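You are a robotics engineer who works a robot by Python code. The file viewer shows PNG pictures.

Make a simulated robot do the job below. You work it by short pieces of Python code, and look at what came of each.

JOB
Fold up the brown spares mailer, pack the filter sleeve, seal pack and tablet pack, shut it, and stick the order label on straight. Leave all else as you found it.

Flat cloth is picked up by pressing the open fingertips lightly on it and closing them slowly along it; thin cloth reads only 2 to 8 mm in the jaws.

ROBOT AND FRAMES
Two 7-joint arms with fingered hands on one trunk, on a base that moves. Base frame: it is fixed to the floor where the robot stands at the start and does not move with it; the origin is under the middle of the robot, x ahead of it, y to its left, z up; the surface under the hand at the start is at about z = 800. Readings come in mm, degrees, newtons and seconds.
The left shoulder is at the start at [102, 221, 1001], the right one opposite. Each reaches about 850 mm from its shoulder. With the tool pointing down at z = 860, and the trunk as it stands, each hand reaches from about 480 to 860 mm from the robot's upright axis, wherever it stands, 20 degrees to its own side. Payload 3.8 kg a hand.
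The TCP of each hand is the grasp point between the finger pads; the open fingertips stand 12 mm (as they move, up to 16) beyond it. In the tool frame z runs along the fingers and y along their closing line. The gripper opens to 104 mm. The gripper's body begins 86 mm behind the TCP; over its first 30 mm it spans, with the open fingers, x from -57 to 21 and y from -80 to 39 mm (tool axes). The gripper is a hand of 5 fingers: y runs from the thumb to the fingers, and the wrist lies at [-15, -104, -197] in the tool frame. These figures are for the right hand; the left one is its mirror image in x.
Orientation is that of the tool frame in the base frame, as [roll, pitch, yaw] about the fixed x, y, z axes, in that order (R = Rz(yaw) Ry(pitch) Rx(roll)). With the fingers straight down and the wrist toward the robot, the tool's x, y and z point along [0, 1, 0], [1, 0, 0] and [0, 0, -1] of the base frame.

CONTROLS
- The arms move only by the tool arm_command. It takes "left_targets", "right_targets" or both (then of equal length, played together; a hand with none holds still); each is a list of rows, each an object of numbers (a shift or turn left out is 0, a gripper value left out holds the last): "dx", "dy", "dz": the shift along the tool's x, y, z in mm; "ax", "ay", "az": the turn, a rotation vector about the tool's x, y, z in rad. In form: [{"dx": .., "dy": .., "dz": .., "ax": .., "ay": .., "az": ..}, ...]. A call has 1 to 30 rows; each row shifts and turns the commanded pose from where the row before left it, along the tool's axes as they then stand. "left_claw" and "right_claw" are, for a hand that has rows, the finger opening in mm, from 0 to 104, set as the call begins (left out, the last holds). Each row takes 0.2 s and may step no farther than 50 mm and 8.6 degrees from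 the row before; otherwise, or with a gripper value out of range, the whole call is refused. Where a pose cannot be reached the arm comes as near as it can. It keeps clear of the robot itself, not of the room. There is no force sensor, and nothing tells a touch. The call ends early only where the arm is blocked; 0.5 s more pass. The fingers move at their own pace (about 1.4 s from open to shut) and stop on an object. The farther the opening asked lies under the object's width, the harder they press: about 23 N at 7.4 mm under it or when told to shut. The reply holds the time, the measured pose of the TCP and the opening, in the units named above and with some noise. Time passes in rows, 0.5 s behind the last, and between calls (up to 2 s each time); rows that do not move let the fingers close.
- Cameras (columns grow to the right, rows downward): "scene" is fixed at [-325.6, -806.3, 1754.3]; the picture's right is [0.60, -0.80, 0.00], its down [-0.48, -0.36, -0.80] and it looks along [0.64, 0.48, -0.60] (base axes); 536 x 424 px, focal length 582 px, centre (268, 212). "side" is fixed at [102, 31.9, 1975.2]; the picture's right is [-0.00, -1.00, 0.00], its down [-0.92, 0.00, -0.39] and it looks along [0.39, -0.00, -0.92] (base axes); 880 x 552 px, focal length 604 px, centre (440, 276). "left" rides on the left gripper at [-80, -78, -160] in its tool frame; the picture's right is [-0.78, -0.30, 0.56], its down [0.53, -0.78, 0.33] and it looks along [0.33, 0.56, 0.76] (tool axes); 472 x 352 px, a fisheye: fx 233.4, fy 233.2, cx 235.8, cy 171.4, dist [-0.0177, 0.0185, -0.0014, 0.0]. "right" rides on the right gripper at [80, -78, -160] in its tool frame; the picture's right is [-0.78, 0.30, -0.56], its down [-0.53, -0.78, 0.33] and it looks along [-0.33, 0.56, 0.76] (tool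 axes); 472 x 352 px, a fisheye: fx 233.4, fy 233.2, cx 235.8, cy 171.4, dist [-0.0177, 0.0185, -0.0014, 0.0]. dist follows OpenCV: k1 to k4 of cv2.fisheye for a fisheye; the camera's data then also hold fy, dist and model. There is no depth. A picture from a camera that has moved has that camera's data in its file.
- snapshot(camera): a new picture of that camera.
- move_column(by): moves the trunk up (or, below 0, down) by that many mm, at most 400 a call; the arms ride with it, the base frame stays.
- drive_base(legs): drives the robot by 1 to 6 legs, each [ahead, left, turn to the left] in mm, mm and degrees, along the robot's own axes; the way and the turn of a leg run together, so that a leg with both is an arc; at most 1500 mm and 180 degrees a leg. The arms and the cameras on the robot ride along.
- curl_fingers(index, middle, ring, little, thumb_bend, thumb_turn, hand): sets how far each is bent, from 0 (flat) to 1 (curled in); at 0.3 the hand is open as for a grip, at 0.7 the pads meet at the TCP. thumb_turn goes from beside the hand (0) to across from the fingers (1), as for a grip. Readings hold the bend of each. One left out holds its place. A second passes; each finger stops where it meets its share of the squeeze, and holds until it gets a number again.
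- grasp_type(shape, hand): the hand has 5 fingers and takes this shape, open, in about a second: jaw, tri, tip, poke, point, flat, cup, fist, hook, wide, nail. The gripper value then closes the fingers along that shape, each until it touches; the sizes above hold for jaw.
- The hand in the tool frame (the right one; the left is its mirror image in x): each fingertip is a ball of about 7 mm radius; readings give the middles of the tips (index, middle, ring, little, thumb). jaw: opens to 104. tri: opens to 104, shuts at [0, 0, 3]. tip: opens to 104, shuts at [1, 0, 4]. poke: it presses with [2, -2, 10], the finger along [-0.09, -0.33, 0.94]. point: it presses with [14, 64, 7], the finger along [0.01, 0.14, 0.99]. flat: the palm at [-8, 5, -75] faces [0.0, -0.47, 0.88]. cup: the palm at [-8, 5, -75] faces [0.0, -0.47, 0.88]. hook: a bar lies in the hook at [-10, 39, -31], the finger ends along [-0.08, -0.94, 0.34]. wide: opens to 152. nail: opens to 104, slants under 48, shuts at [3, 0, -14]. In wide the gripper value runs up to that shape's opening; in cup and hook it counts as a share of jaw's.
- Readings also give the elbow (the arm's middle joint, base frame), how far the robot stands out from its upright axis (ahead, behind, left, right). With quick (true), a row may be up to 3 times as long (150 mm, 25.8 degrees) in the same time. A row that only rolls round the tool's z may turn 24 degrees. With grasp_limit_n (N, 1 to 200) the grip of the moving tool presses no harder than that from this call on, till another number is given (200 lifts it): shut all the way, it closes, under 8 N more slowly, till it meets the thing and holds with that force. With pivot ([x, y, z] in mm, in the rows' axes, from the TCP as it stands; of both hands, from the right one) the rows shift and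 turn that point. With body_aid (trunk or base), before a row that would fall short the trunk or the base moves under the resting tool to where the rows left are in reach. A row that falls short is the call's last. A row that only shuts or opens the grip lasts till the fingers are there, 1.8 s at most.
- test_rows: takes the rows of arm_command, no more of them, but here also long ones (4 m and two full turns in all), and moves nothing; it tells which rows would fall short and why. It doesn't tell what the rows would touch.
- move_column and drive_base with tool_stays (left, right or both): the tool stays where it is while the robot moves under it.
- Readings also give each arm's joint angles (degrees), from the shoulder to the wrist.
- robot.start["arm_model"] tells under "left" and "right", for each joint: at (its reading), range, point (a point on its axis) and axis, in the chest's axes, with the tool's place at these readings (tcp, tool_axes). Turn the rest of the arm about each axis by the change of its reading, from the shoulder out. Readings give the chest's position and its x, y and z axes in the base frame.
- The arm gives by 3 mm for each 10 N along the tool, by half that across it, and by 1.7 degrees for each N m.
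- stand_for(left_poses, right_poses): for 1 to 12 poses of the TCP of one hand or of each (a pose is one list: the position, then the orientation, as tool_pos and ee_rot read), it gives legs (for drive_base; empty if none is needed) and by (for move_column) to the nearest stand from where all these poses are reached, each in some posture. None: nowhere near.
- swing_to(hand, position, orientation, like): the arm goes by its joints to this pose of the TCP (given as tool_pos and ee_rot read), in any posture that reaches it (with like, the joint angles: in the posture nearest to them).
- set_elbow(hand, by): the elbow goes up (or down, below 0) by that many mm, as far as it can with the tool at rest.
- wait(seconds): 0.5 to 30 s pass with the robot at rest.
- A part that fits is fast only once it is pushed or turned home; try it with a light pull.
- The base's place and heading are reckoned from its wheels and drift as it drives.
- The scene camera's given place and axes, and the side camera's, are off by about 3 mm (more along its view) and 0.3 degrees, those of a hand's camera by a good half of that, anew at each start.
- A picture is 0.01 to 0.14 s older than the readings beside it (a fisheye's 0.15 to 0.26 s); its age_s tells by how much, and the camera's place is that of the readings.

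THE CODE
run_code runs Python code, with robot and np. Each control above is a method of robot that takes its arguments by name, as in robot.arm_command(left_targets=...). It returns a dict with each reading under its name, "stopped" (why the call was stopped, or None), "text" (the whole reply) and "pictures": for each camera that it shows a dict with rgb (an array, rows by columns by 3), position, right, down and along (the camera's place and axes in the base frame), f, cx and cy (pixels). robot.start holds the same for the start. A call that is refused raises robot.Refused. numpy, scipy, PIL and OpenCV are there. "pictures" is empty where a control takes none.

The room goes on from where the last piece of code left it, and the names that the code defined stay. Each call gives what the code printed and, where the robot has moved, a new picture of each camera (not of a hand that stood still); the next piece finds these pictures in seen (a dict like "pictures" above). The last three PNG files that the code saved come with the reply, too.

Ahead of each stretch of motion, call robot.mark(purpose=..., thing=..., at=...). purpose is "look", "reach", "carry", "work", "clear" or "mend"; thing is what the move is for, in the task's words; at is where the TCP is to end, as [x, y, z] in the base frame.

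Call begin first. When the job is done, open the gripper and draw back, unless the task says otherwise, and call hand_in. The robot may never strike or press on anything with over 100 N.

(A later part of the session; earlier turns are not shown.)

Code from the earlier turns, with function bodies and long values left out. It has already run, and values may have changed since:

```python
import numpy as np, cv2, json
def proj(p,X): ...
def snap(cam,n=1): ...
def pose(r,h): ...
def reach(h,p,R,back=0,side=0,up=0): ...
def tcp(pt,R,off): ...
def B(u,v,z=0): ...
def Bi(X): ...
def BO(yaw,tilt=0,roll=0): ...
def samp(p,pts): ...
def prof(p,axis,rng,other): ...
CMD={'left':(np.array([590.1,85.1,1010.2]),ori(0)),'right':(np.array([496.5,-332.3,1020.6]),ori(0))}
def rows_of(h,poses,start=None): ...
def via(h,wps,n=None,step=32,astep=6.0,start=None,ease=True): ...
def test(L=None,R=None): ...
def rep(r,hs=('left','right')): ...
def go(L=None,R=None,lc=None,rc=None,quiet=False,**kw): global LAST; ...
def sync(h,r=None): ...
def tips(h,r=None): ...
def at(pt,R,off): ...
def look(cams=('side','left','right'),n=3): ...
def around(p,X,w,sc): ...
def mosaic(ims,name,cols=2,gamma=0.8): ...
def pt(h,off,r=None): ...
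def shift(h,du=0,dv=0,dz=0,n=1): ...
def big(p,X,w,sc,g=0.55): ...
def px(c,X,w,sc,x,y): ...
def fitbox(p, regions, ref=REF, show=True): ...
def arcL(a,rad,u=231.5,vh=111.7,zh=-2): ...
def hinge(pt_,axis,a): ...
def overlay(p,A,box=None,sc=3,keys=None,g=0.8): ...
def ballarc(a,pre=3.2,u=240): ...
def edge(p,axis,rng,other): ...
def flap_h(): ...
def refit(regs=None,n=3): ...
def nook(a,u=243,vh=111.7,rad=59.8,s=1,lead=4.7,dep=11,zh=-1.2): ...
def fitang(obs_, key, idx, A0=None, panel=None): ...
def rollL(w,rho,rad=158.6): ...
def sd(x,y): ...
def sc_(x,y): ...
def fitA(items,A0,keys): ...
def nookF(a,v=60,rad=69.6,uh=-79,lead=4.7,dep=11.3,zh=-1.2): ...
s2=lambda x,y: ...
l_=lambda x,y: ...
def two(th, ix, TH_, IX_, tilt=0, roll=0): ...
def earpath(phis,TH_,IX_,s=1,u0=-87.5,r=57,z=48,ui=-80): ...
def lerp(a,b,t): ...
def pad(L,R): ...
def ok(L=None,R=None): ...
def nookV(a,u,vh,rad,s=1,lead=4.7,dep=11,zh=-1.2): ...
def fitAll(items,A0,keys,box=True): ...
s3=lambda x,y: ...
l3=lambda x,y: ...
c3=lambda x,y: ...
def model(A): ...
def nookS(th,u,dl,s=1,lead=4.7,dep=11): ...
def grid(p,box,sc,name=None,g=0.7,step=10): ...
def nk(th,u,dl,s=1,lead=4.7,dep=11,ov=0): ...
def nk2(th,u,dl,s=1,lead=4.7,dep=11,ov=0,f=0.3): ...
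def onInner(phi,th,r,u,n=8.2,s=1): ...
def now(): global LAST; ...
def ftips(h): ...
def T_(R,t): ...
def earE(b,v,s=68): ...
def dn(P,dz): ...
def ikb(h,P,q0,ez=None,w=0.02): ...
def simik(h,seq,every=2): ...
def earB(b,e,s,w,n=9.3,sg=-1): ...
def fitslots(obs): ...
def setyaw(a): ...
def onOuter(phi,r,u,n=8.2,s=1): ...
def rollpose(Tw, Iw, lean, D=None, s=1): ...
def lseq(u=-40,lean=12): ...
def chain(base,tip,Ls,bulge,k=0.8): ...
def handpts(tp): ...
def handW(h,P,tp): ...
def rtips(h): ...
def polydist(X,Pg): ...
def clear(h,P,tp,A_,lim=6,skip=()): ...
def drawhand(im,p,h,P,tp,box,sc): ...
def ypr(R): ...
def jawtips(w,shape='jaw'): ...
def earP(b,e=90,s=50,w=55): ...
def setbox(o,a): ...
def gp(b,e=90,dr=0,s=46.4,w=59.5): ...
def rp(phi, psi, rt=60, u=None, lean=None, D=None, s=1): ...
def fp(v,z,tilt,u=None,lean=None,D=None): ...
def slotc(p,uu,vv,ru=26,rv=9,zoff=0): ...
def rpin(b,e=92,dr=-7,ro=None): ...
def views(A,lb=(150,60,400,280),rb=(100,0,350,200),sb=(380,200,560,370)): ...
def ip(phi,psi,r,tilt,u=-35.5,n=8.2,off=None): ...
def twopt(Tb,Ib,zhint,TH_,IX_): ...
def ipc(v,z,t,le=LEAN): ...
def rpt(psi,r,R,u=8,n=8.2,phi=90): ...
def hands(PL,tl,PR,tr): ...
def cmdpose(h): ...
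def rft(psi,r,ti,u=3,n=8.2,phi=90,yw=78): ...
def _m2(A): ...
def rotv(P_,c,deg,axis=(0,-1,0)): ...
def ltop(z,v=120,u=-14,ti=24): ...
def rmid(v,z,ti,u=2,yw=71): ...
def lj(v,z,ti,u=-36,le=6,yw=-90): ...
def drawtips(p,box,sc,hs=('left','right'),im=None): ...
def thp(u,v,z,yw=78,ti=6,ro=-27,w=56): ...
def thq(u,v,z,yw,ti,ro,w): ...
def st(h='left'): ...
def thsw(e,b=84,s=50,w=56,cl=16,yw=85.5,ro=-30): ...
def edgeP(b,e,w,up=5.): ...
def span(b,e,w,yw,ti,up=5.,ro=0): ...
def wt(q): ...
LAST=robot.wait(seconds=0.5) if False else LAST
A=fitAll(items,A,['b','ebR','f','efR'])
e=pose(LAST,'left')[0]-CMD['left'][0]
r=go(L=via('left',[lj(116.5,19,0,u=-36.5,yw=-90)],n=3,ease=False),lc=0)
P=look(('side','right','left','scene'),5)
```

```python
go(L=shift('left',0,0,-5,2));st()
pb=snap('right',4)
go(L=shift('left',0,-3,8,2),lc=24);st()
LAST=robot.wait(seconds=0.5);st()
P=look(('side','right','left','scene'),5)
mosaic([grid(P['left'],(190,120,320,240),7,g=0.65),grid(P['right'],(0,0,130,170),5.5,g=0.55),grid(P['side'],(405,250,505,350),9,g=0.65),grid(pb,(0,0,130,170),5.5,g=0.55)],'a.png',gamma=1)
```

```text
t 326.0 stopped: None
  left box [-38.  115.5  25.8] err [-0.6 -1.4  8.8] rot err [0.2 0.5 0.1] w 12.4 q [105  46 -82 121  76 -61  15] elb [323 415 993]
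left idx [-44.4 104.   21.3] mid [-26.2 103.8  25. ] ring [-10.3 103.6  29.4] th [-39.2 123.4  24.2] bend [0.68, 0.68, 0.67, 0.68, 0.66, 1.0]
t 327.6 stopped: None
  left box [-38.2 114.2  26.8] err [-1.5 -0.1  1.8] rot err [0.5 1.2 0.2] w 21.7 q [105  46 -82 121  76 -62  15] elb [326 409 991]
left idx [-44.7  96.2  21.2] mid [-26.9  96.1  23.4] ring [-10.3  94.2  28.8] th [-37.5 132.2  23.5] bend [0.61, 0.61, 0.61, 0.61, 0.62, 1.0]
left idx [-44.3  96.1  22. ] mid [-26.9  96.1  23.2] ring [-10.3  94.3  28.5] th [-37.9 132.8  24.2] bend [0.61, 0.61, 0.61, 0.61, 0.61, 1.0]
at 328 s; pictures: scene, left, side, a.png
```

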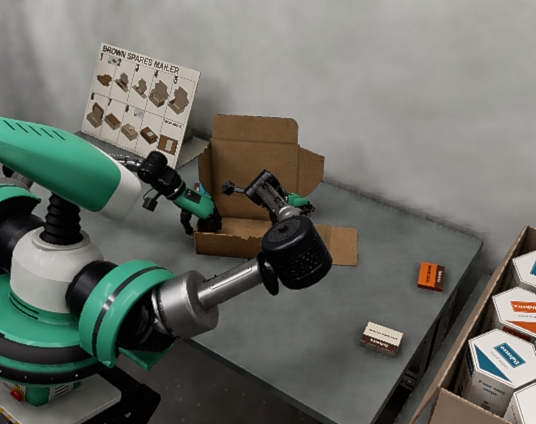

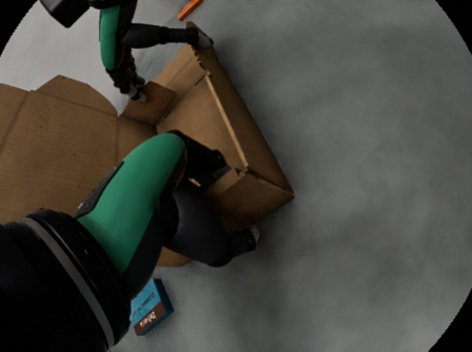

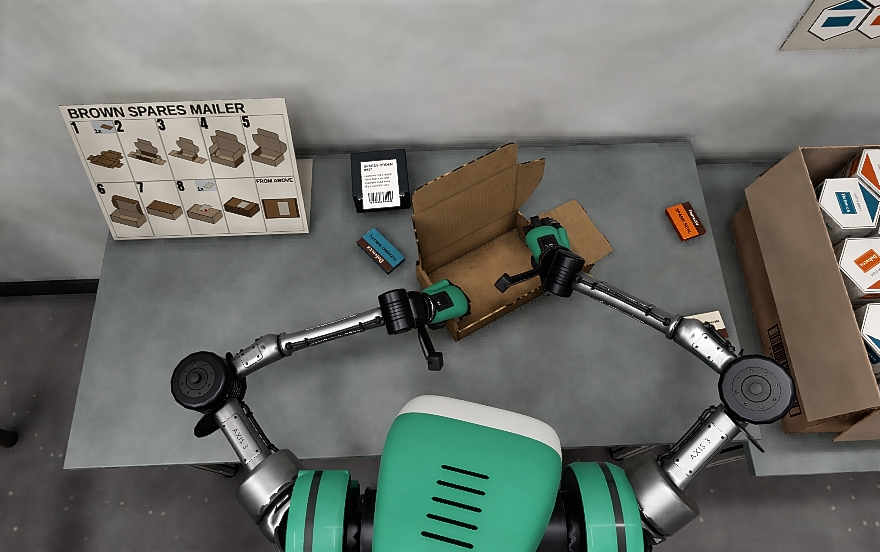

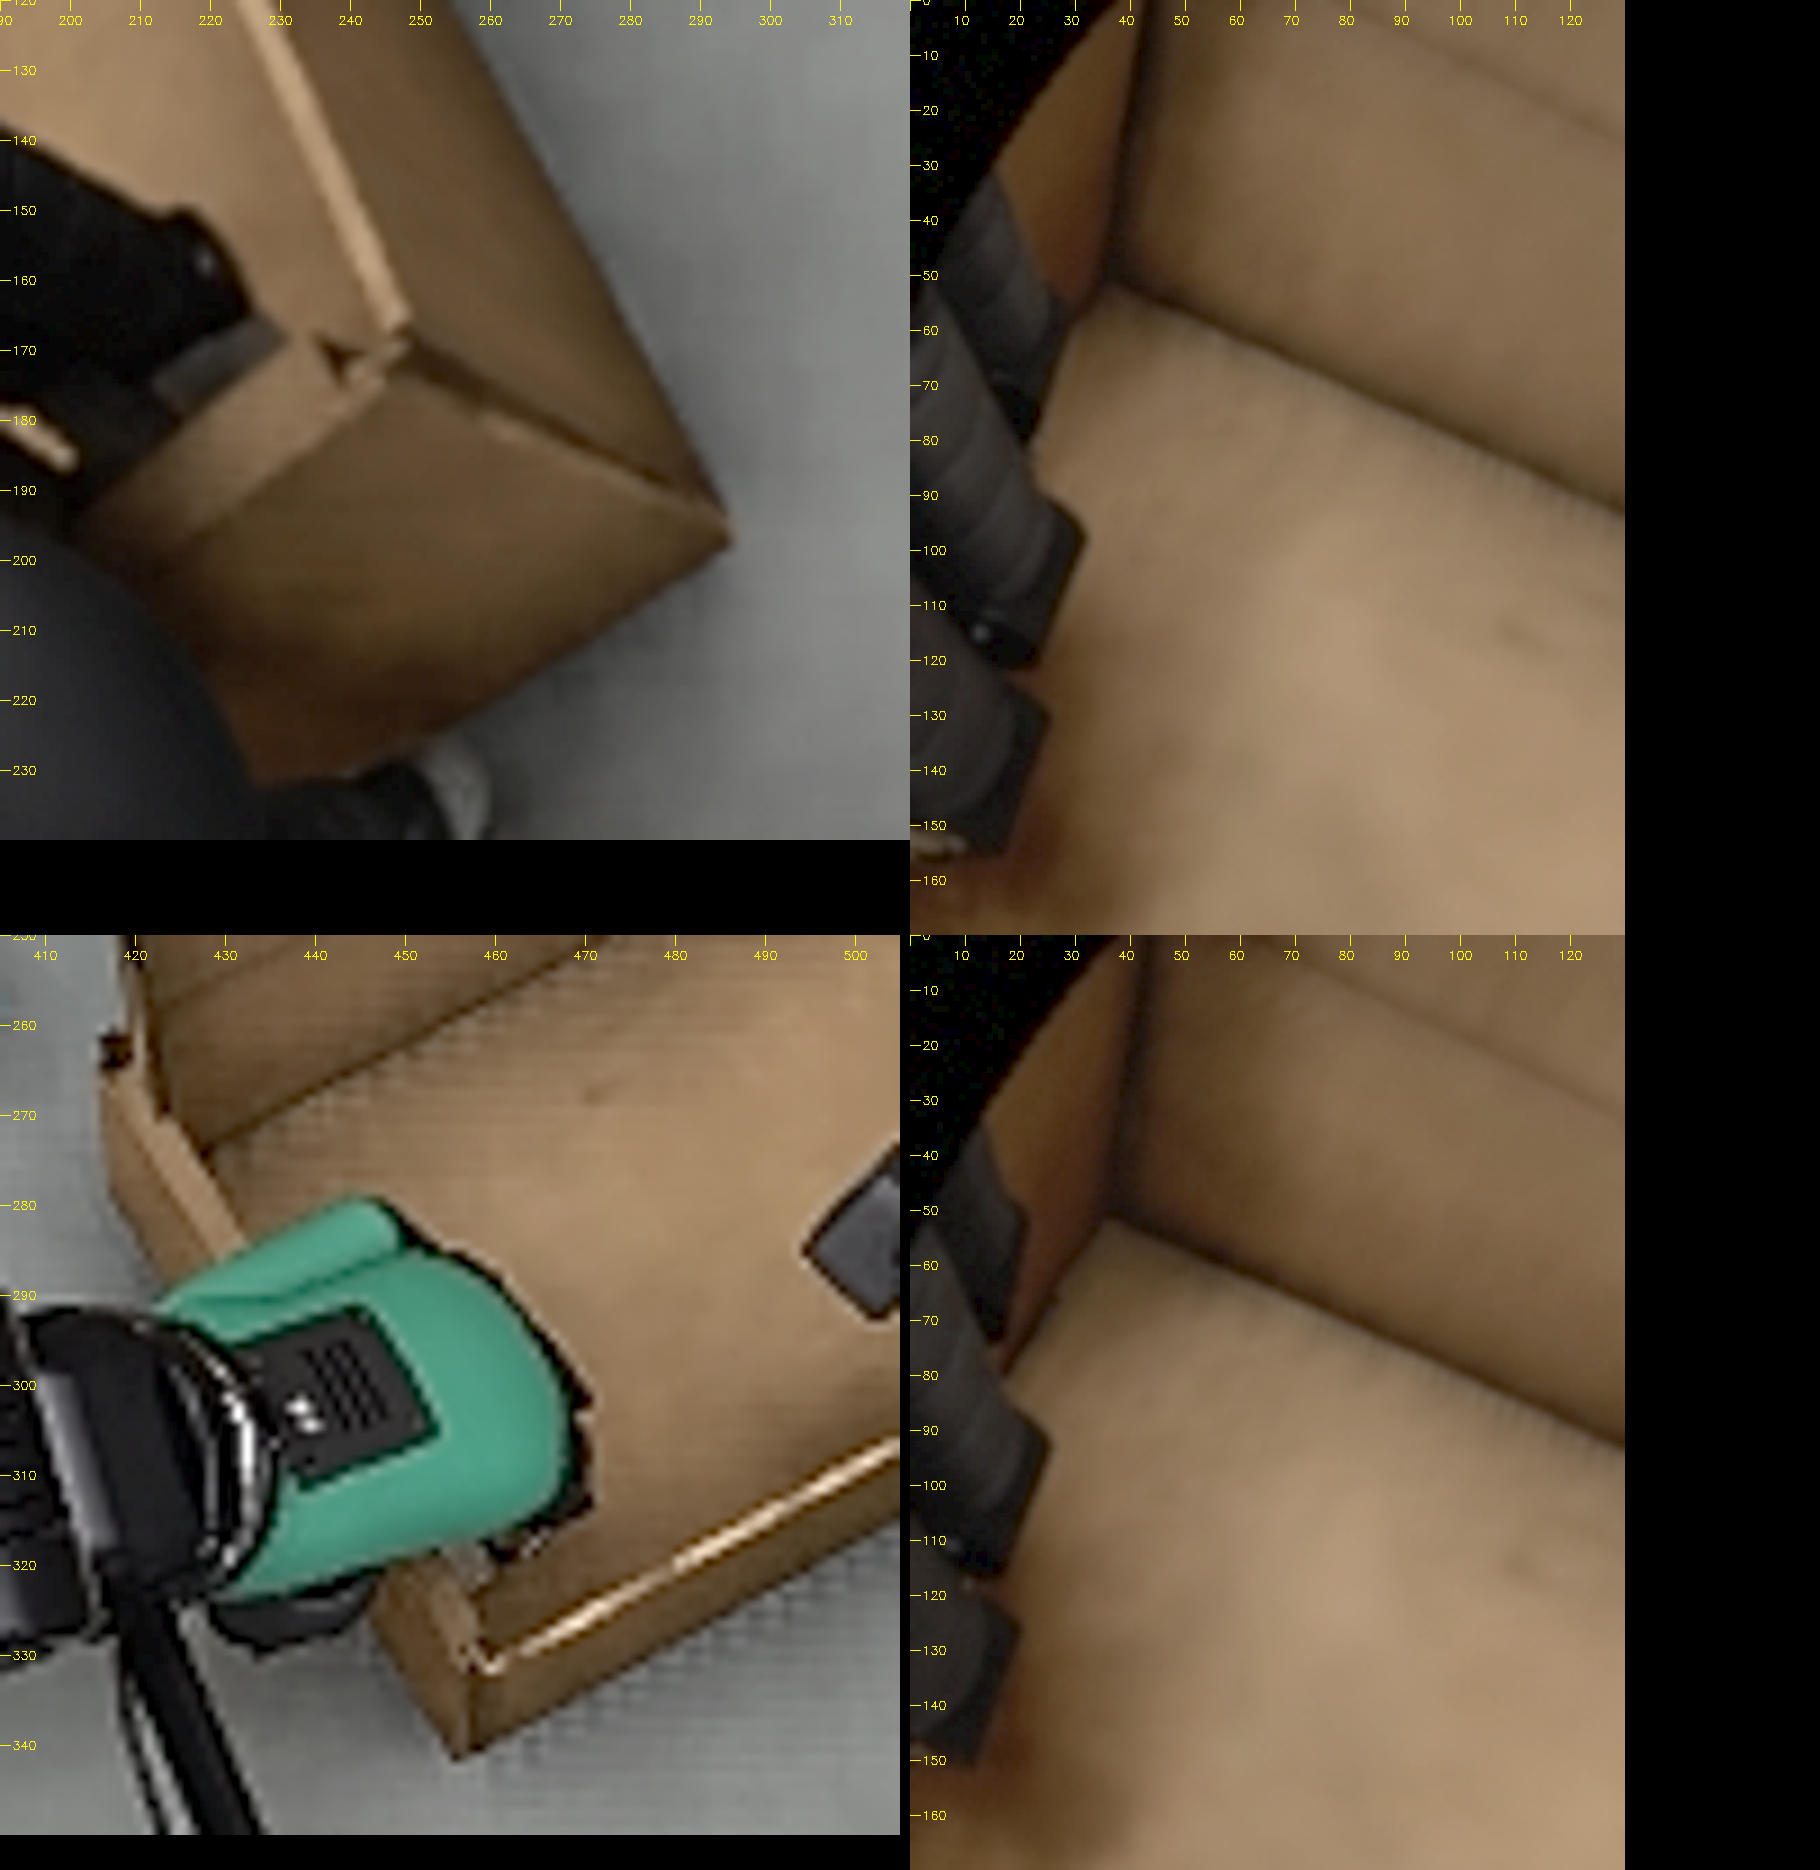

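```python
P=look(('side','right','left'),8)
mosaic([grid(P['right'],(180,90,330,310),4.3,g=0.75),grid(P['side'],(490,130,620,300),5.5,g=0.75),grid(P['side'],(400,160,510,350),5,g=0.75),grid(P['left'],(190,120,320,240),7,g=0.65)],'a.png',gamma=1,cols=2)
print([slotc(P['right'],uu+2,-124,rv=12) for uu in (-42,42)]);print(tips('right'),ftips('right'))
```

```text
[(np.float64(-37.0), np.float64(-126.0), -31.1), (np.float64(43.5), np.float64(-125.5), -13.4)]
[[  37.5 -120.6   61.1]
 [  33.5 -137.2   62.7]
 [  29.9 -152.3   69.1]
 [  21.8 -163.4   90.8]
 [ -93.1  -82.8   60.1]] [[  38.1 -120.9   59. ]
 [  33.3 -137.7   61. ]
 [  30.  -151.9   67. ]
 [  22.3 -163.6   90. ]
 [ -93.1  -83.1   58. ]]
at 328 s; pictures: scene, side, a.png
```

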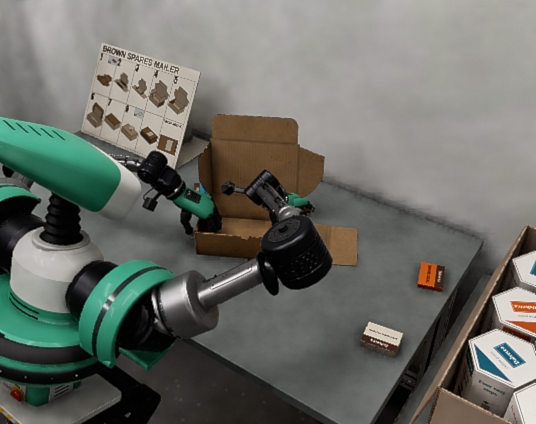

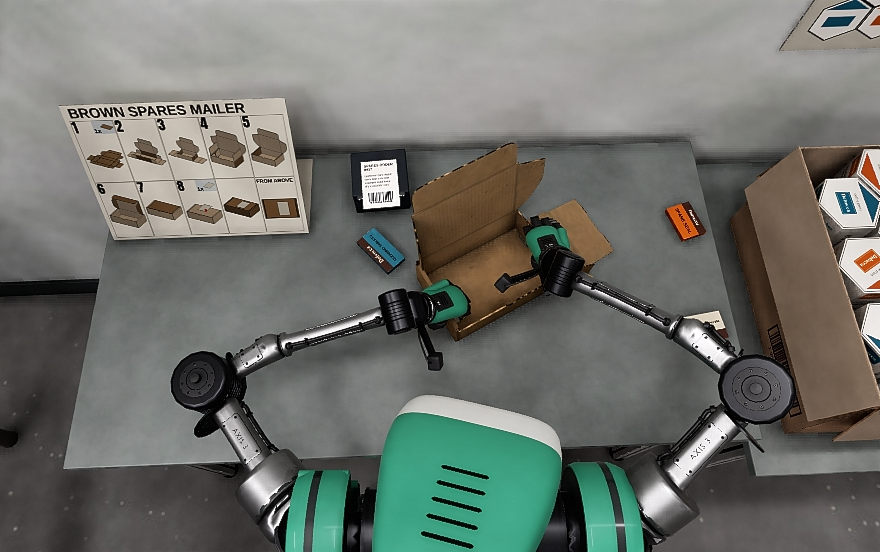

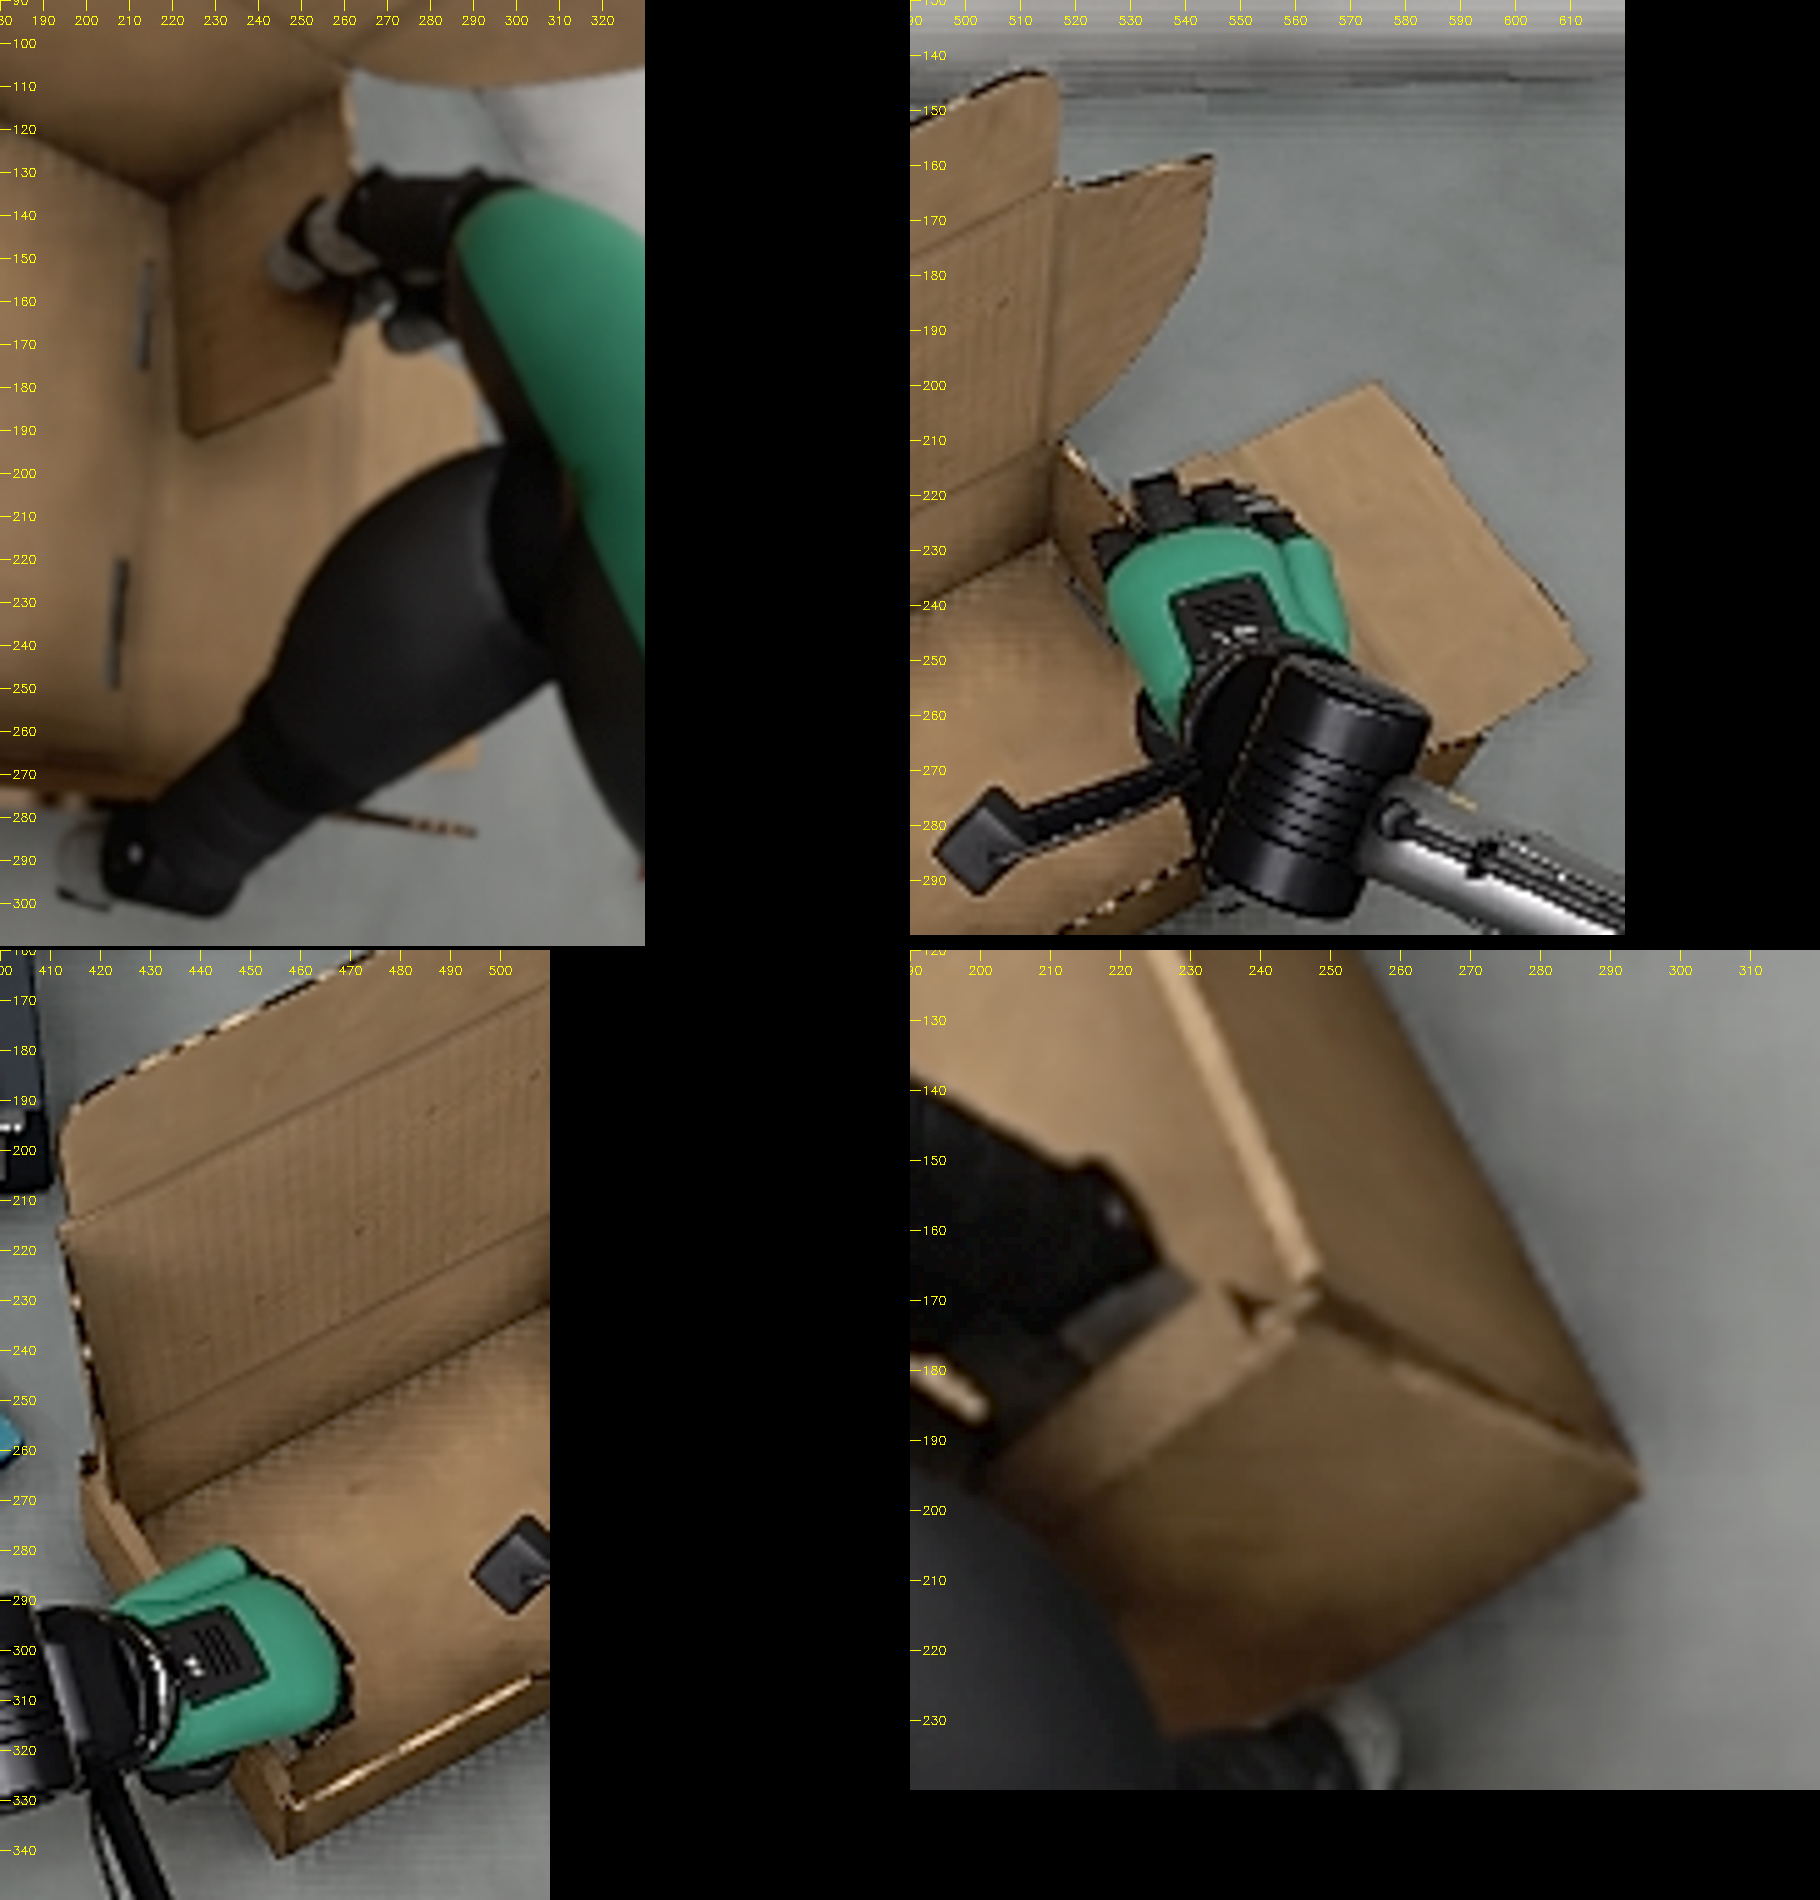

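```python
ps,pr,pl=P['side'],P['right'],P['left']
R2=[proj(pr,B(-37,-126,0))[0],proj(pr,B(43.5,-125.5,0))[0]]
items=[((pr,*R2[0]),'slotRc',0),((pr,*R2[1]),'slotRc',1),((ps,456.2,341.7),'sL',0),((pl,294.5,197.5),'sL',0),((ps,613.6,250.2),'iR',1),((ps,575,199.4),'iR',2),((ps,518,211.5),'ebR',4),((pr,226,191.8),'ebR',1),((pr,257.2,177.8),'ebR',2),((ps,459.5,331.3),'f',2),((pl,247.5,167),'f',2),((ps,594.3,263.3),'efR',2)]
A.update(iL=180,sL=90)
A=fitAll(items,A,['b','ebR','f','efR'])
print(tips('left'),tips('right'))
def earF(f,e,s,w,n=8.2): X=earB(f,e,s,w,n);X[0]*=-1;return X
CW=64;JT=jawtips(CW)
def earang(Pq,key,A_,tp,lo=-10,hi=160):
    # largest fold the hand forces on that ear (coming from its outer side)
    for e in np.arange(hi,lo,-1.):
        c=[x for x in clear('right',Pq,tp,dict(A_,**{key:e}),0.01) if x[1]==key]
        if c: return e+1,c[0][2]
    return None
THO=JT[4]
def swp(u,v,z,yw): return at(B(u,v,z),BO(yw,0,0),THO)
for u,v,z,yw in [(-104,-176,54,-30),(-84,-176,54,-30),(-66,-171,54,-26),(-51,-163,54,-18),(-42,-152,55,-6),(-39,-135,56,0),(-39,-110,56,0),(-39,-95,56,0),(-39,-85,56,0),(-39,-80,56,0)]:
    q=swp(u,v,z,yw);print((u,v,yw),'idx',Bi(q[0]+q[1]@JT[0]).round(0),'F',earang(q,'efR',A,JT),'B',earang(q,'ebR',A,JT),[x for x in clear('right',q,JT,A,8) if x[1] not in('efR','ebR')])
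```

```text
{'o': array([584.2, -67.5, 800. ]), 'a': np.float64(29.599868588683613)} {'dL': 76, 'b': 84.6, 'l': -0.5, 'f': 85.0, 'efL': 90, 'efR': -5.5, 'ebL': 90, 'iL': 180, 'sL': 90, 'ebR': 83.2} res [-2.8  1.3 -2.3 -2.2 -0.6 -0.4 -1.2 -0.7  0.3  0.5 -0.4 -0.9 -0.8 -2.4 -3.1  1.7  1.1  0.2 -0.4  0.6 -0.7 -0.8 -0.4  0.2]
[[-45.8 101.7  22. ]
 [-28.3 101.6  23.2]
 [-11.7  99.6  28.5]
 [  1.3  98.6  42.4]
 [-39.1 138.3  24.2]] [[  34.5 -115.6   61.1]
 [  30.5 -132.2   62.7]
 [  26.8 -147.3   69.1]
 [  18.5 -158.3   90.8]
 [ -95.8  -76.9   60.1]]
(-104, -176, -30) idx [ -33. -210.   53.] F None B None []
(-84, -176, -30) idx [ -13. -210.   53.] F (np.float64(9.0), 'thT') B None []
(-66, -171, -26) idx [   8. -200.   53.] F (np.float64(29.0), 'thT') B None []
(-51, -163, -18) idx [  26. -182.   53.] F (np.float64(47.0), 'thT') B None []
(-42, -152, -6) idx [  37. -154.   54.] F (np.float64(62.0), 'thT') B (np.float64(63.0), 'ixT') []
(-39, -135, 0) idx [  40. -129.   55.] F (np.float64(83.0), 'thT') B (np.float64(92.0), 'ixT') []
(-39, -110, 0) idx [  40. -104.   55.] F (np.float64(117.0), 'thT') B (np.float64(125.0), 'ixT') []
(-39, -95, 0) idx [ 40. -89.  55.] F (np.float64(133.0), 'thT') B (np.float64(139.0), 'ixT') []
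(-39, -85, 0) idx [ 40. -79.  55.] F (np.float64(141.0), 'thT') B (np.float64(145.0), 'ixT') []
(-39, -80, 0) idx [ 40. -74.  55.] F (np.float64(144.0), 'thT') B (np.float64(147.0), 'ixT') []
at 328 s; pictures: none, as the robot has not moved
```

```python
A.update(b=85,f=85.5,ebR=53,efR=-7)
S0=swp(-106,-176,54,-30)
robot.mark(purpose='reach',thing='right ears of the brown spares mailer',at=S0[0].round(0).tolist())
Lup=lj(120.2,54,0,u=-36)
Rup=shift('right',-3,-5,30)[0]
go(L=via('left',[Lup],n=3),R=via('right',[Rup],n=3),rc=130)
Rs=via('right',[swp(-112,-150,94,-26),swp(-110,-174,78,-30),S0],n=8)
print([clear('right',q,jawtips(max(64,110-16*i)),A,5)[:1] for i,q in enumerate(Rs)])
Ls=[Lup]*5+[lj(120.2,51,0,u=-36),lj(120.2,48,0,u=-36),lj(120.2,46,0,u=-36)]
go(L=Ls,R=Rs,lc=0,rc=64);st();print(tips('right'),rtips('right'))
P=look(('side','right','scene'),5)
mosaic([overlay(P['right'],A,(100,30,400,330),3,keys=['ebR','efR','slotR','f','b']),overlay(P['side'],A,(400,130,680,360),3.5)],'a.png',gamma=0.9)
```

```text
t 329.2 stopped: None
  left box [-36.3 121.5  57.5] err [-0.6  1.2  0.5] rot err [0.5 1.2 0.3] w 23.2 q [108  46 -80 120  81 -65  15] elb [ 322  409 1010]
  right box [ -33.9 -105.6   85.9] err [0.4 1.8 0.9] rot err [-0.4 -0.1  0.5] w 131.8 q [-27 134  51 110  80 -55  52] elb [ 273 -416 1147]
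[[], [], [], [], [], [], [], []]
t 332.1 stopped: None
  left box [-38.9 119.8  56. ] err [-2.  -1.6  7. ] rot err [ 0.3  1.  -0.1] w 2.5 q [108  46 -80 120  80 -64  15] elb [ 327  409 1006]
  right box [ -69.8 -194.4   58.5] err [0.6 2.2 2.1] rot err [-0.4 -0.3  0.6] w 85.5 q [-28 122  46 106  81 -52  49] elb [ 243 -457 1105]
left idx [-40.4 112.4  51.5] mid [-27.1 112.   53.8] ring [-11.4 113.8  58.5] th [-38.2 130.8  53.5] bend [0.7, 0.7, 0.7, 0.71, 0.67, 1.0]
[[ -33.1 -207.3   55. ]
 [ -40.1 -222.8   54.7]
 [ -48.7 -237.8   58.9]
 [ -55.9 -251.1   71.2]
 [-122.2 -165.3   55.8]] [[  6.7  38.3   3.7]
 [-10.2  39.8   4.1]
 [-27.5  39.7   0. ]
 [-42.7  40.  -12.2]
 [ -0.4 -59.9   2.4]]
at 333 s; pictures: scene, right, left, side, a.png
```

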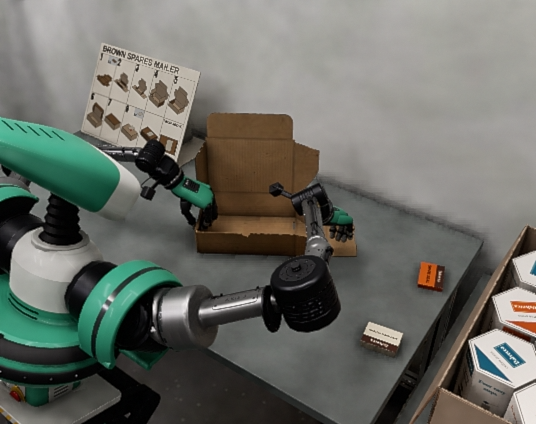

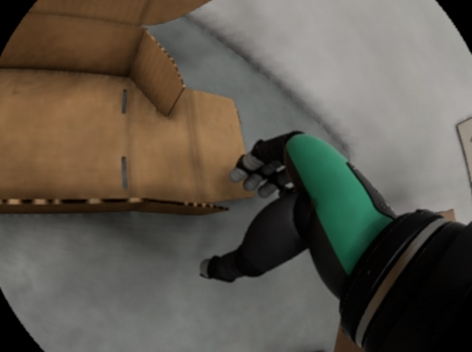

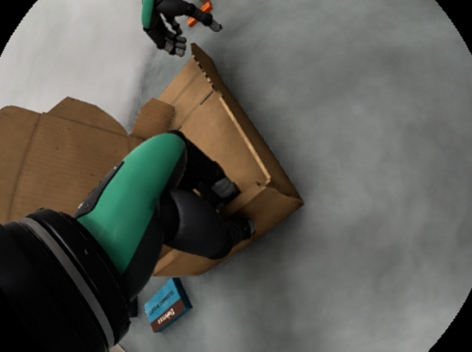

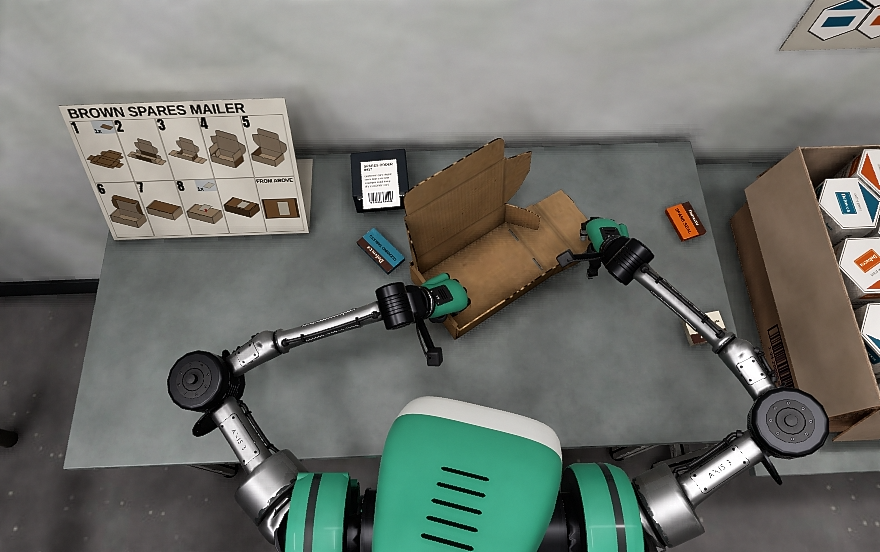

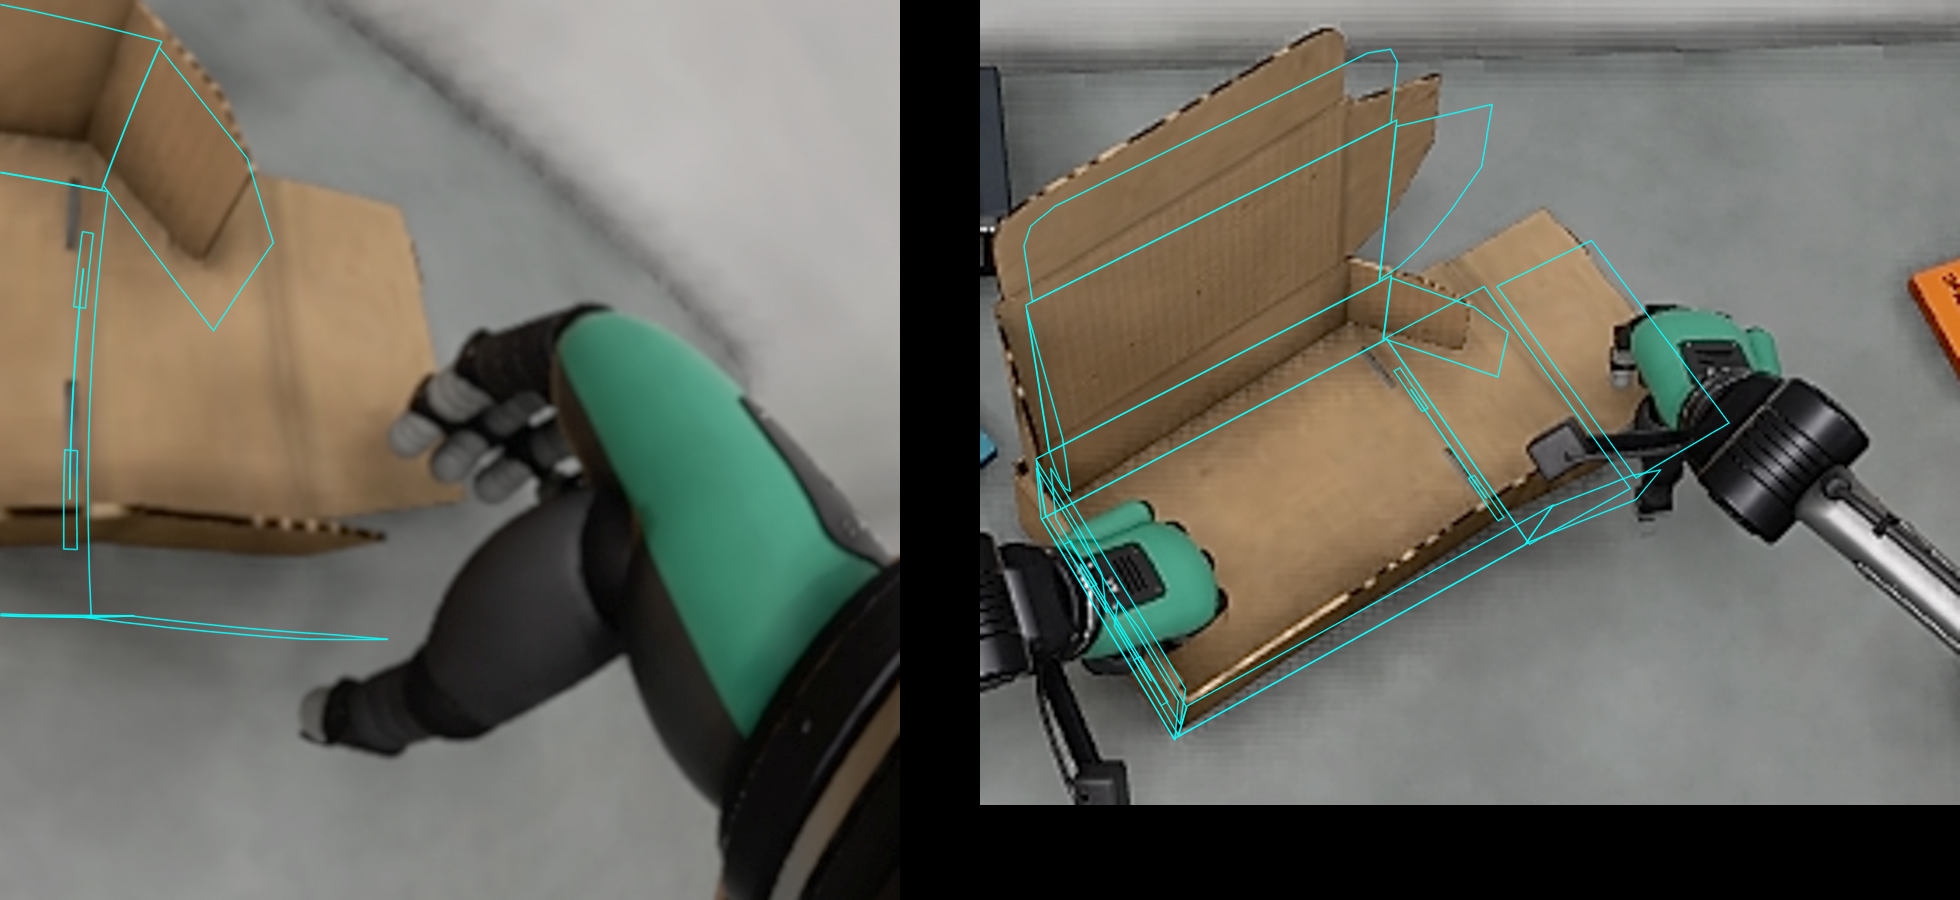

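```python
P=look(('side','right','left'),8)
mosaic([grid(P['right'],(100,10,260,230),4.3,g=0.75),grid(P['side'],(490,175,620,300),7.5,g=0.75),grid(P['side'],(400,250,510,350),8,g=0.75),grid(P['left'],(210,130,330,240),7,g=0.65)],'a.png',gamma=1,cols=2)
print(ftips('right'),LAST['right_bend'],LAST['right_shape'])
```

```text
[[ -33.  -209.5   55. ]
 [ -41.4 -224.3   55. ]
 [ -49.3 -238.2   59. ]
 [ -54.1 -252.7   71. ]
 [-107.2 -174.2   55. ]] [0.45, 0.45, 0.45, 0.46, 0.34, 0.98] wide
at 333 s; pictures: scene, side, a.png
```

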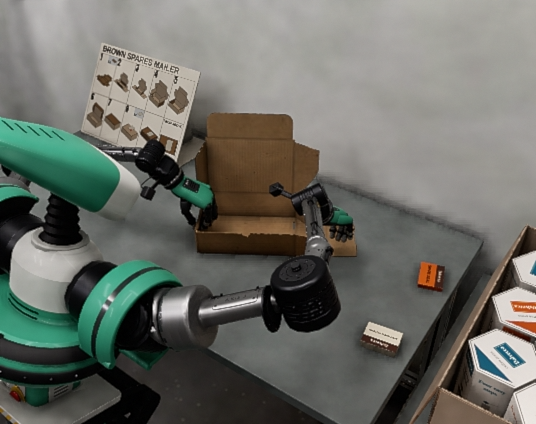

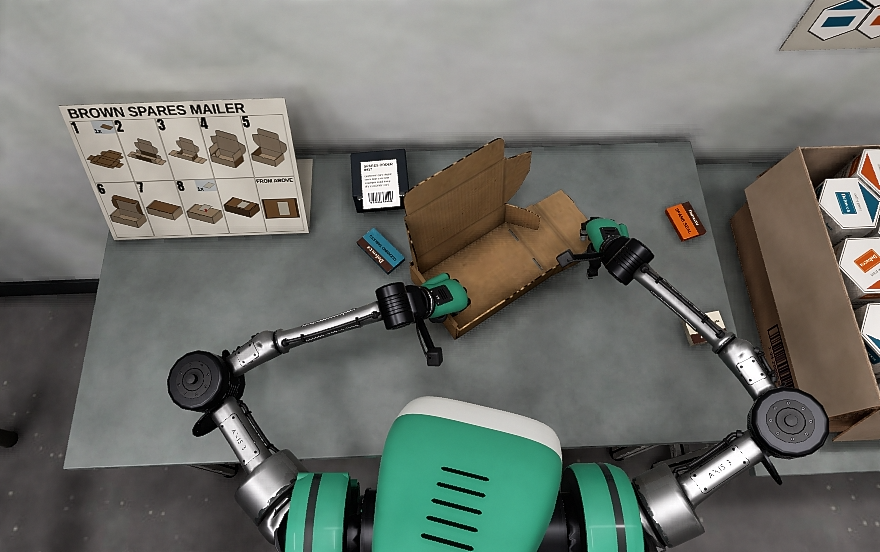

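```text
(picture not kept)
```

```python
ps,pr,pl=P['side'],P['right'],P['left']
items=[((pr,124.3,173),'slotRc',0),((pr,124.5,101.6),'slotRc',1),((ps,537.6,264),'slotRc',0),((ps,513.7,234.8),'slotRc',1),((ps,455,339.8),'sL',0),((pl,304,203.8),'sL',0),((ps,561,189.7),'iR',2),((pr,233.5,99.3),'iR',2),((pr,254.5,197.3),'iR',1),((ps,505.5,204),'ebR',4),((ps,537.7,229.8),'ebR',1),((ps,540.3,217),'ebR',2),((pr,167.5,116.7),'ebR',1),((pr,184.5,86.5),'ebR',2),((ps,459.5,330),'f',2),((pl,269.5,178),'f',2),((pr,228.7,208.6),'efR',2)]
A=fitAll(items,A,['b','ebR','f','efR'])
print(tips('left'),ftips('right'))
robot.mark(purpose='work',thing='right front ear of the brown spares mailer',at=swp(-51,-165,52,-22)[0].round(0).tolist())
Rs=via('right',[swp(-104,-180,50,-31),swp(-84,-182,50,-31),swp(-65,-178,51,-28),swp(-49,-168,52,-24)],n=8)
print(ok(R=Rs),[clear('right',q,JT,dict(A,efR=90),6)[:1] for q in Rs])
```

```text
{'o': array([593.4, -56.4, 800. ]), 'a': np.float64(34.12354772341894)} {'dL': 76, 'b': 85.2, 'l': -0.5, 'f': 83.5, 'efL': 90, 'efR': -5.3, 'ebL': 90, 'iL': 180, 'sL': 90, 'ebR': 51.4} res [-2.8 -0.  -2.3 -0.3  0.   0.1  0.2  0.1  0.2 -0.5 -1.9 -1.8  0.4 -0.7 -1.2 -0.  -0.7  0.9  1.1 -0.4  0.8 -1.   0.6 -1.2 -1.3  0.8 -0.  -0.1 -0.1  0.4 -1.2
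 -1.9 -2.2  0. ]
[[-45.3 111.2  51.5]
 [-32.  109.7  53.8]
 [-16.3 110.3  58.5]
 [ -2.3 110.4  71.4]
 [-41.6 129.4  53.5]] [[ -63.3 -210.3   55. ]
 [ -72.8 -224.4   55. ]
 [ -81.8 -237.6   59. ]
 [ -87.7 -251.7   71. ]
 [-134.5 -169.3   55. ]]
True [[], [], [], [], [], [], [], []]
at 333 s; pictures: scene, side
```

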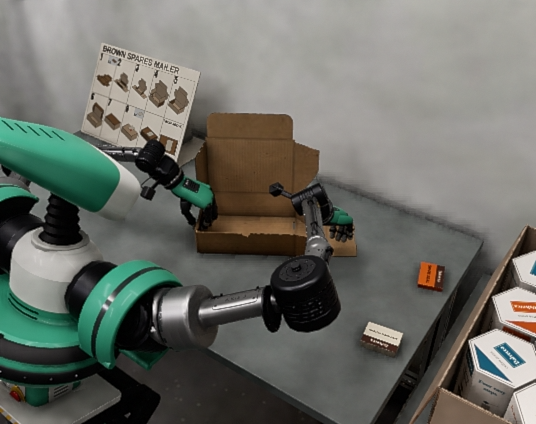

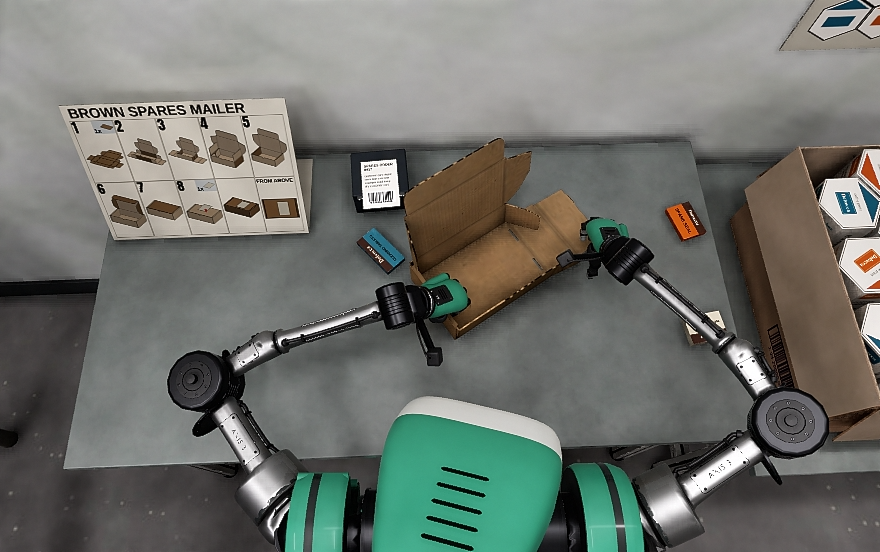

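```python
Ls=shift('left',0,0,-3,2)
go(L=Ls,R=Rs);st();print(tips('right'))
A.update(efR=46)
P=look(('side','right','scene'),5)
mosaic([overlay(P['right'],A,(100,30,400,330),3,keys=['ebR','efR','slotR','f','b']),overlay(P['side'],A,(400,130,680,360),3.5)],'a.png',gamma=0.9)
```

```text
t 334.7 stopped: None
  left box [-41.4 118.7  55.8] err [-0.7 -0.4  9.8] rot err [0.2 0.7 0.3] w 3.1 q [108  46 -80 120  80 -64  15] elb [ 325  413 1008]
  right box [  -9.4 -183.3   57.7] err [2.  2.5 3.3] rot err [-0.3 -0.2  0.5] w 65.7 q [-39 137  53  87  94 -45  33] elb [ 305 -404 1111]
left idx [-47.8 111.8  50.8] mid [-30.4 111.7  53.7] ring [-14.1 111.8  59.7] th [-41.9 130.6  53.7] bend [0.7, 0.7, 0.71, 0.72, 0.66, 1.0]
[[  28.4 -192.4   54. ]
 [  21.3 -209.3   54.2]
 [  16.  -224.3   57.9]
 [  11.2 -239.1   70. ]
 [ -46.5 -168.    54.9]]
at 335 s; pictures: scene, right, side, a.png
```

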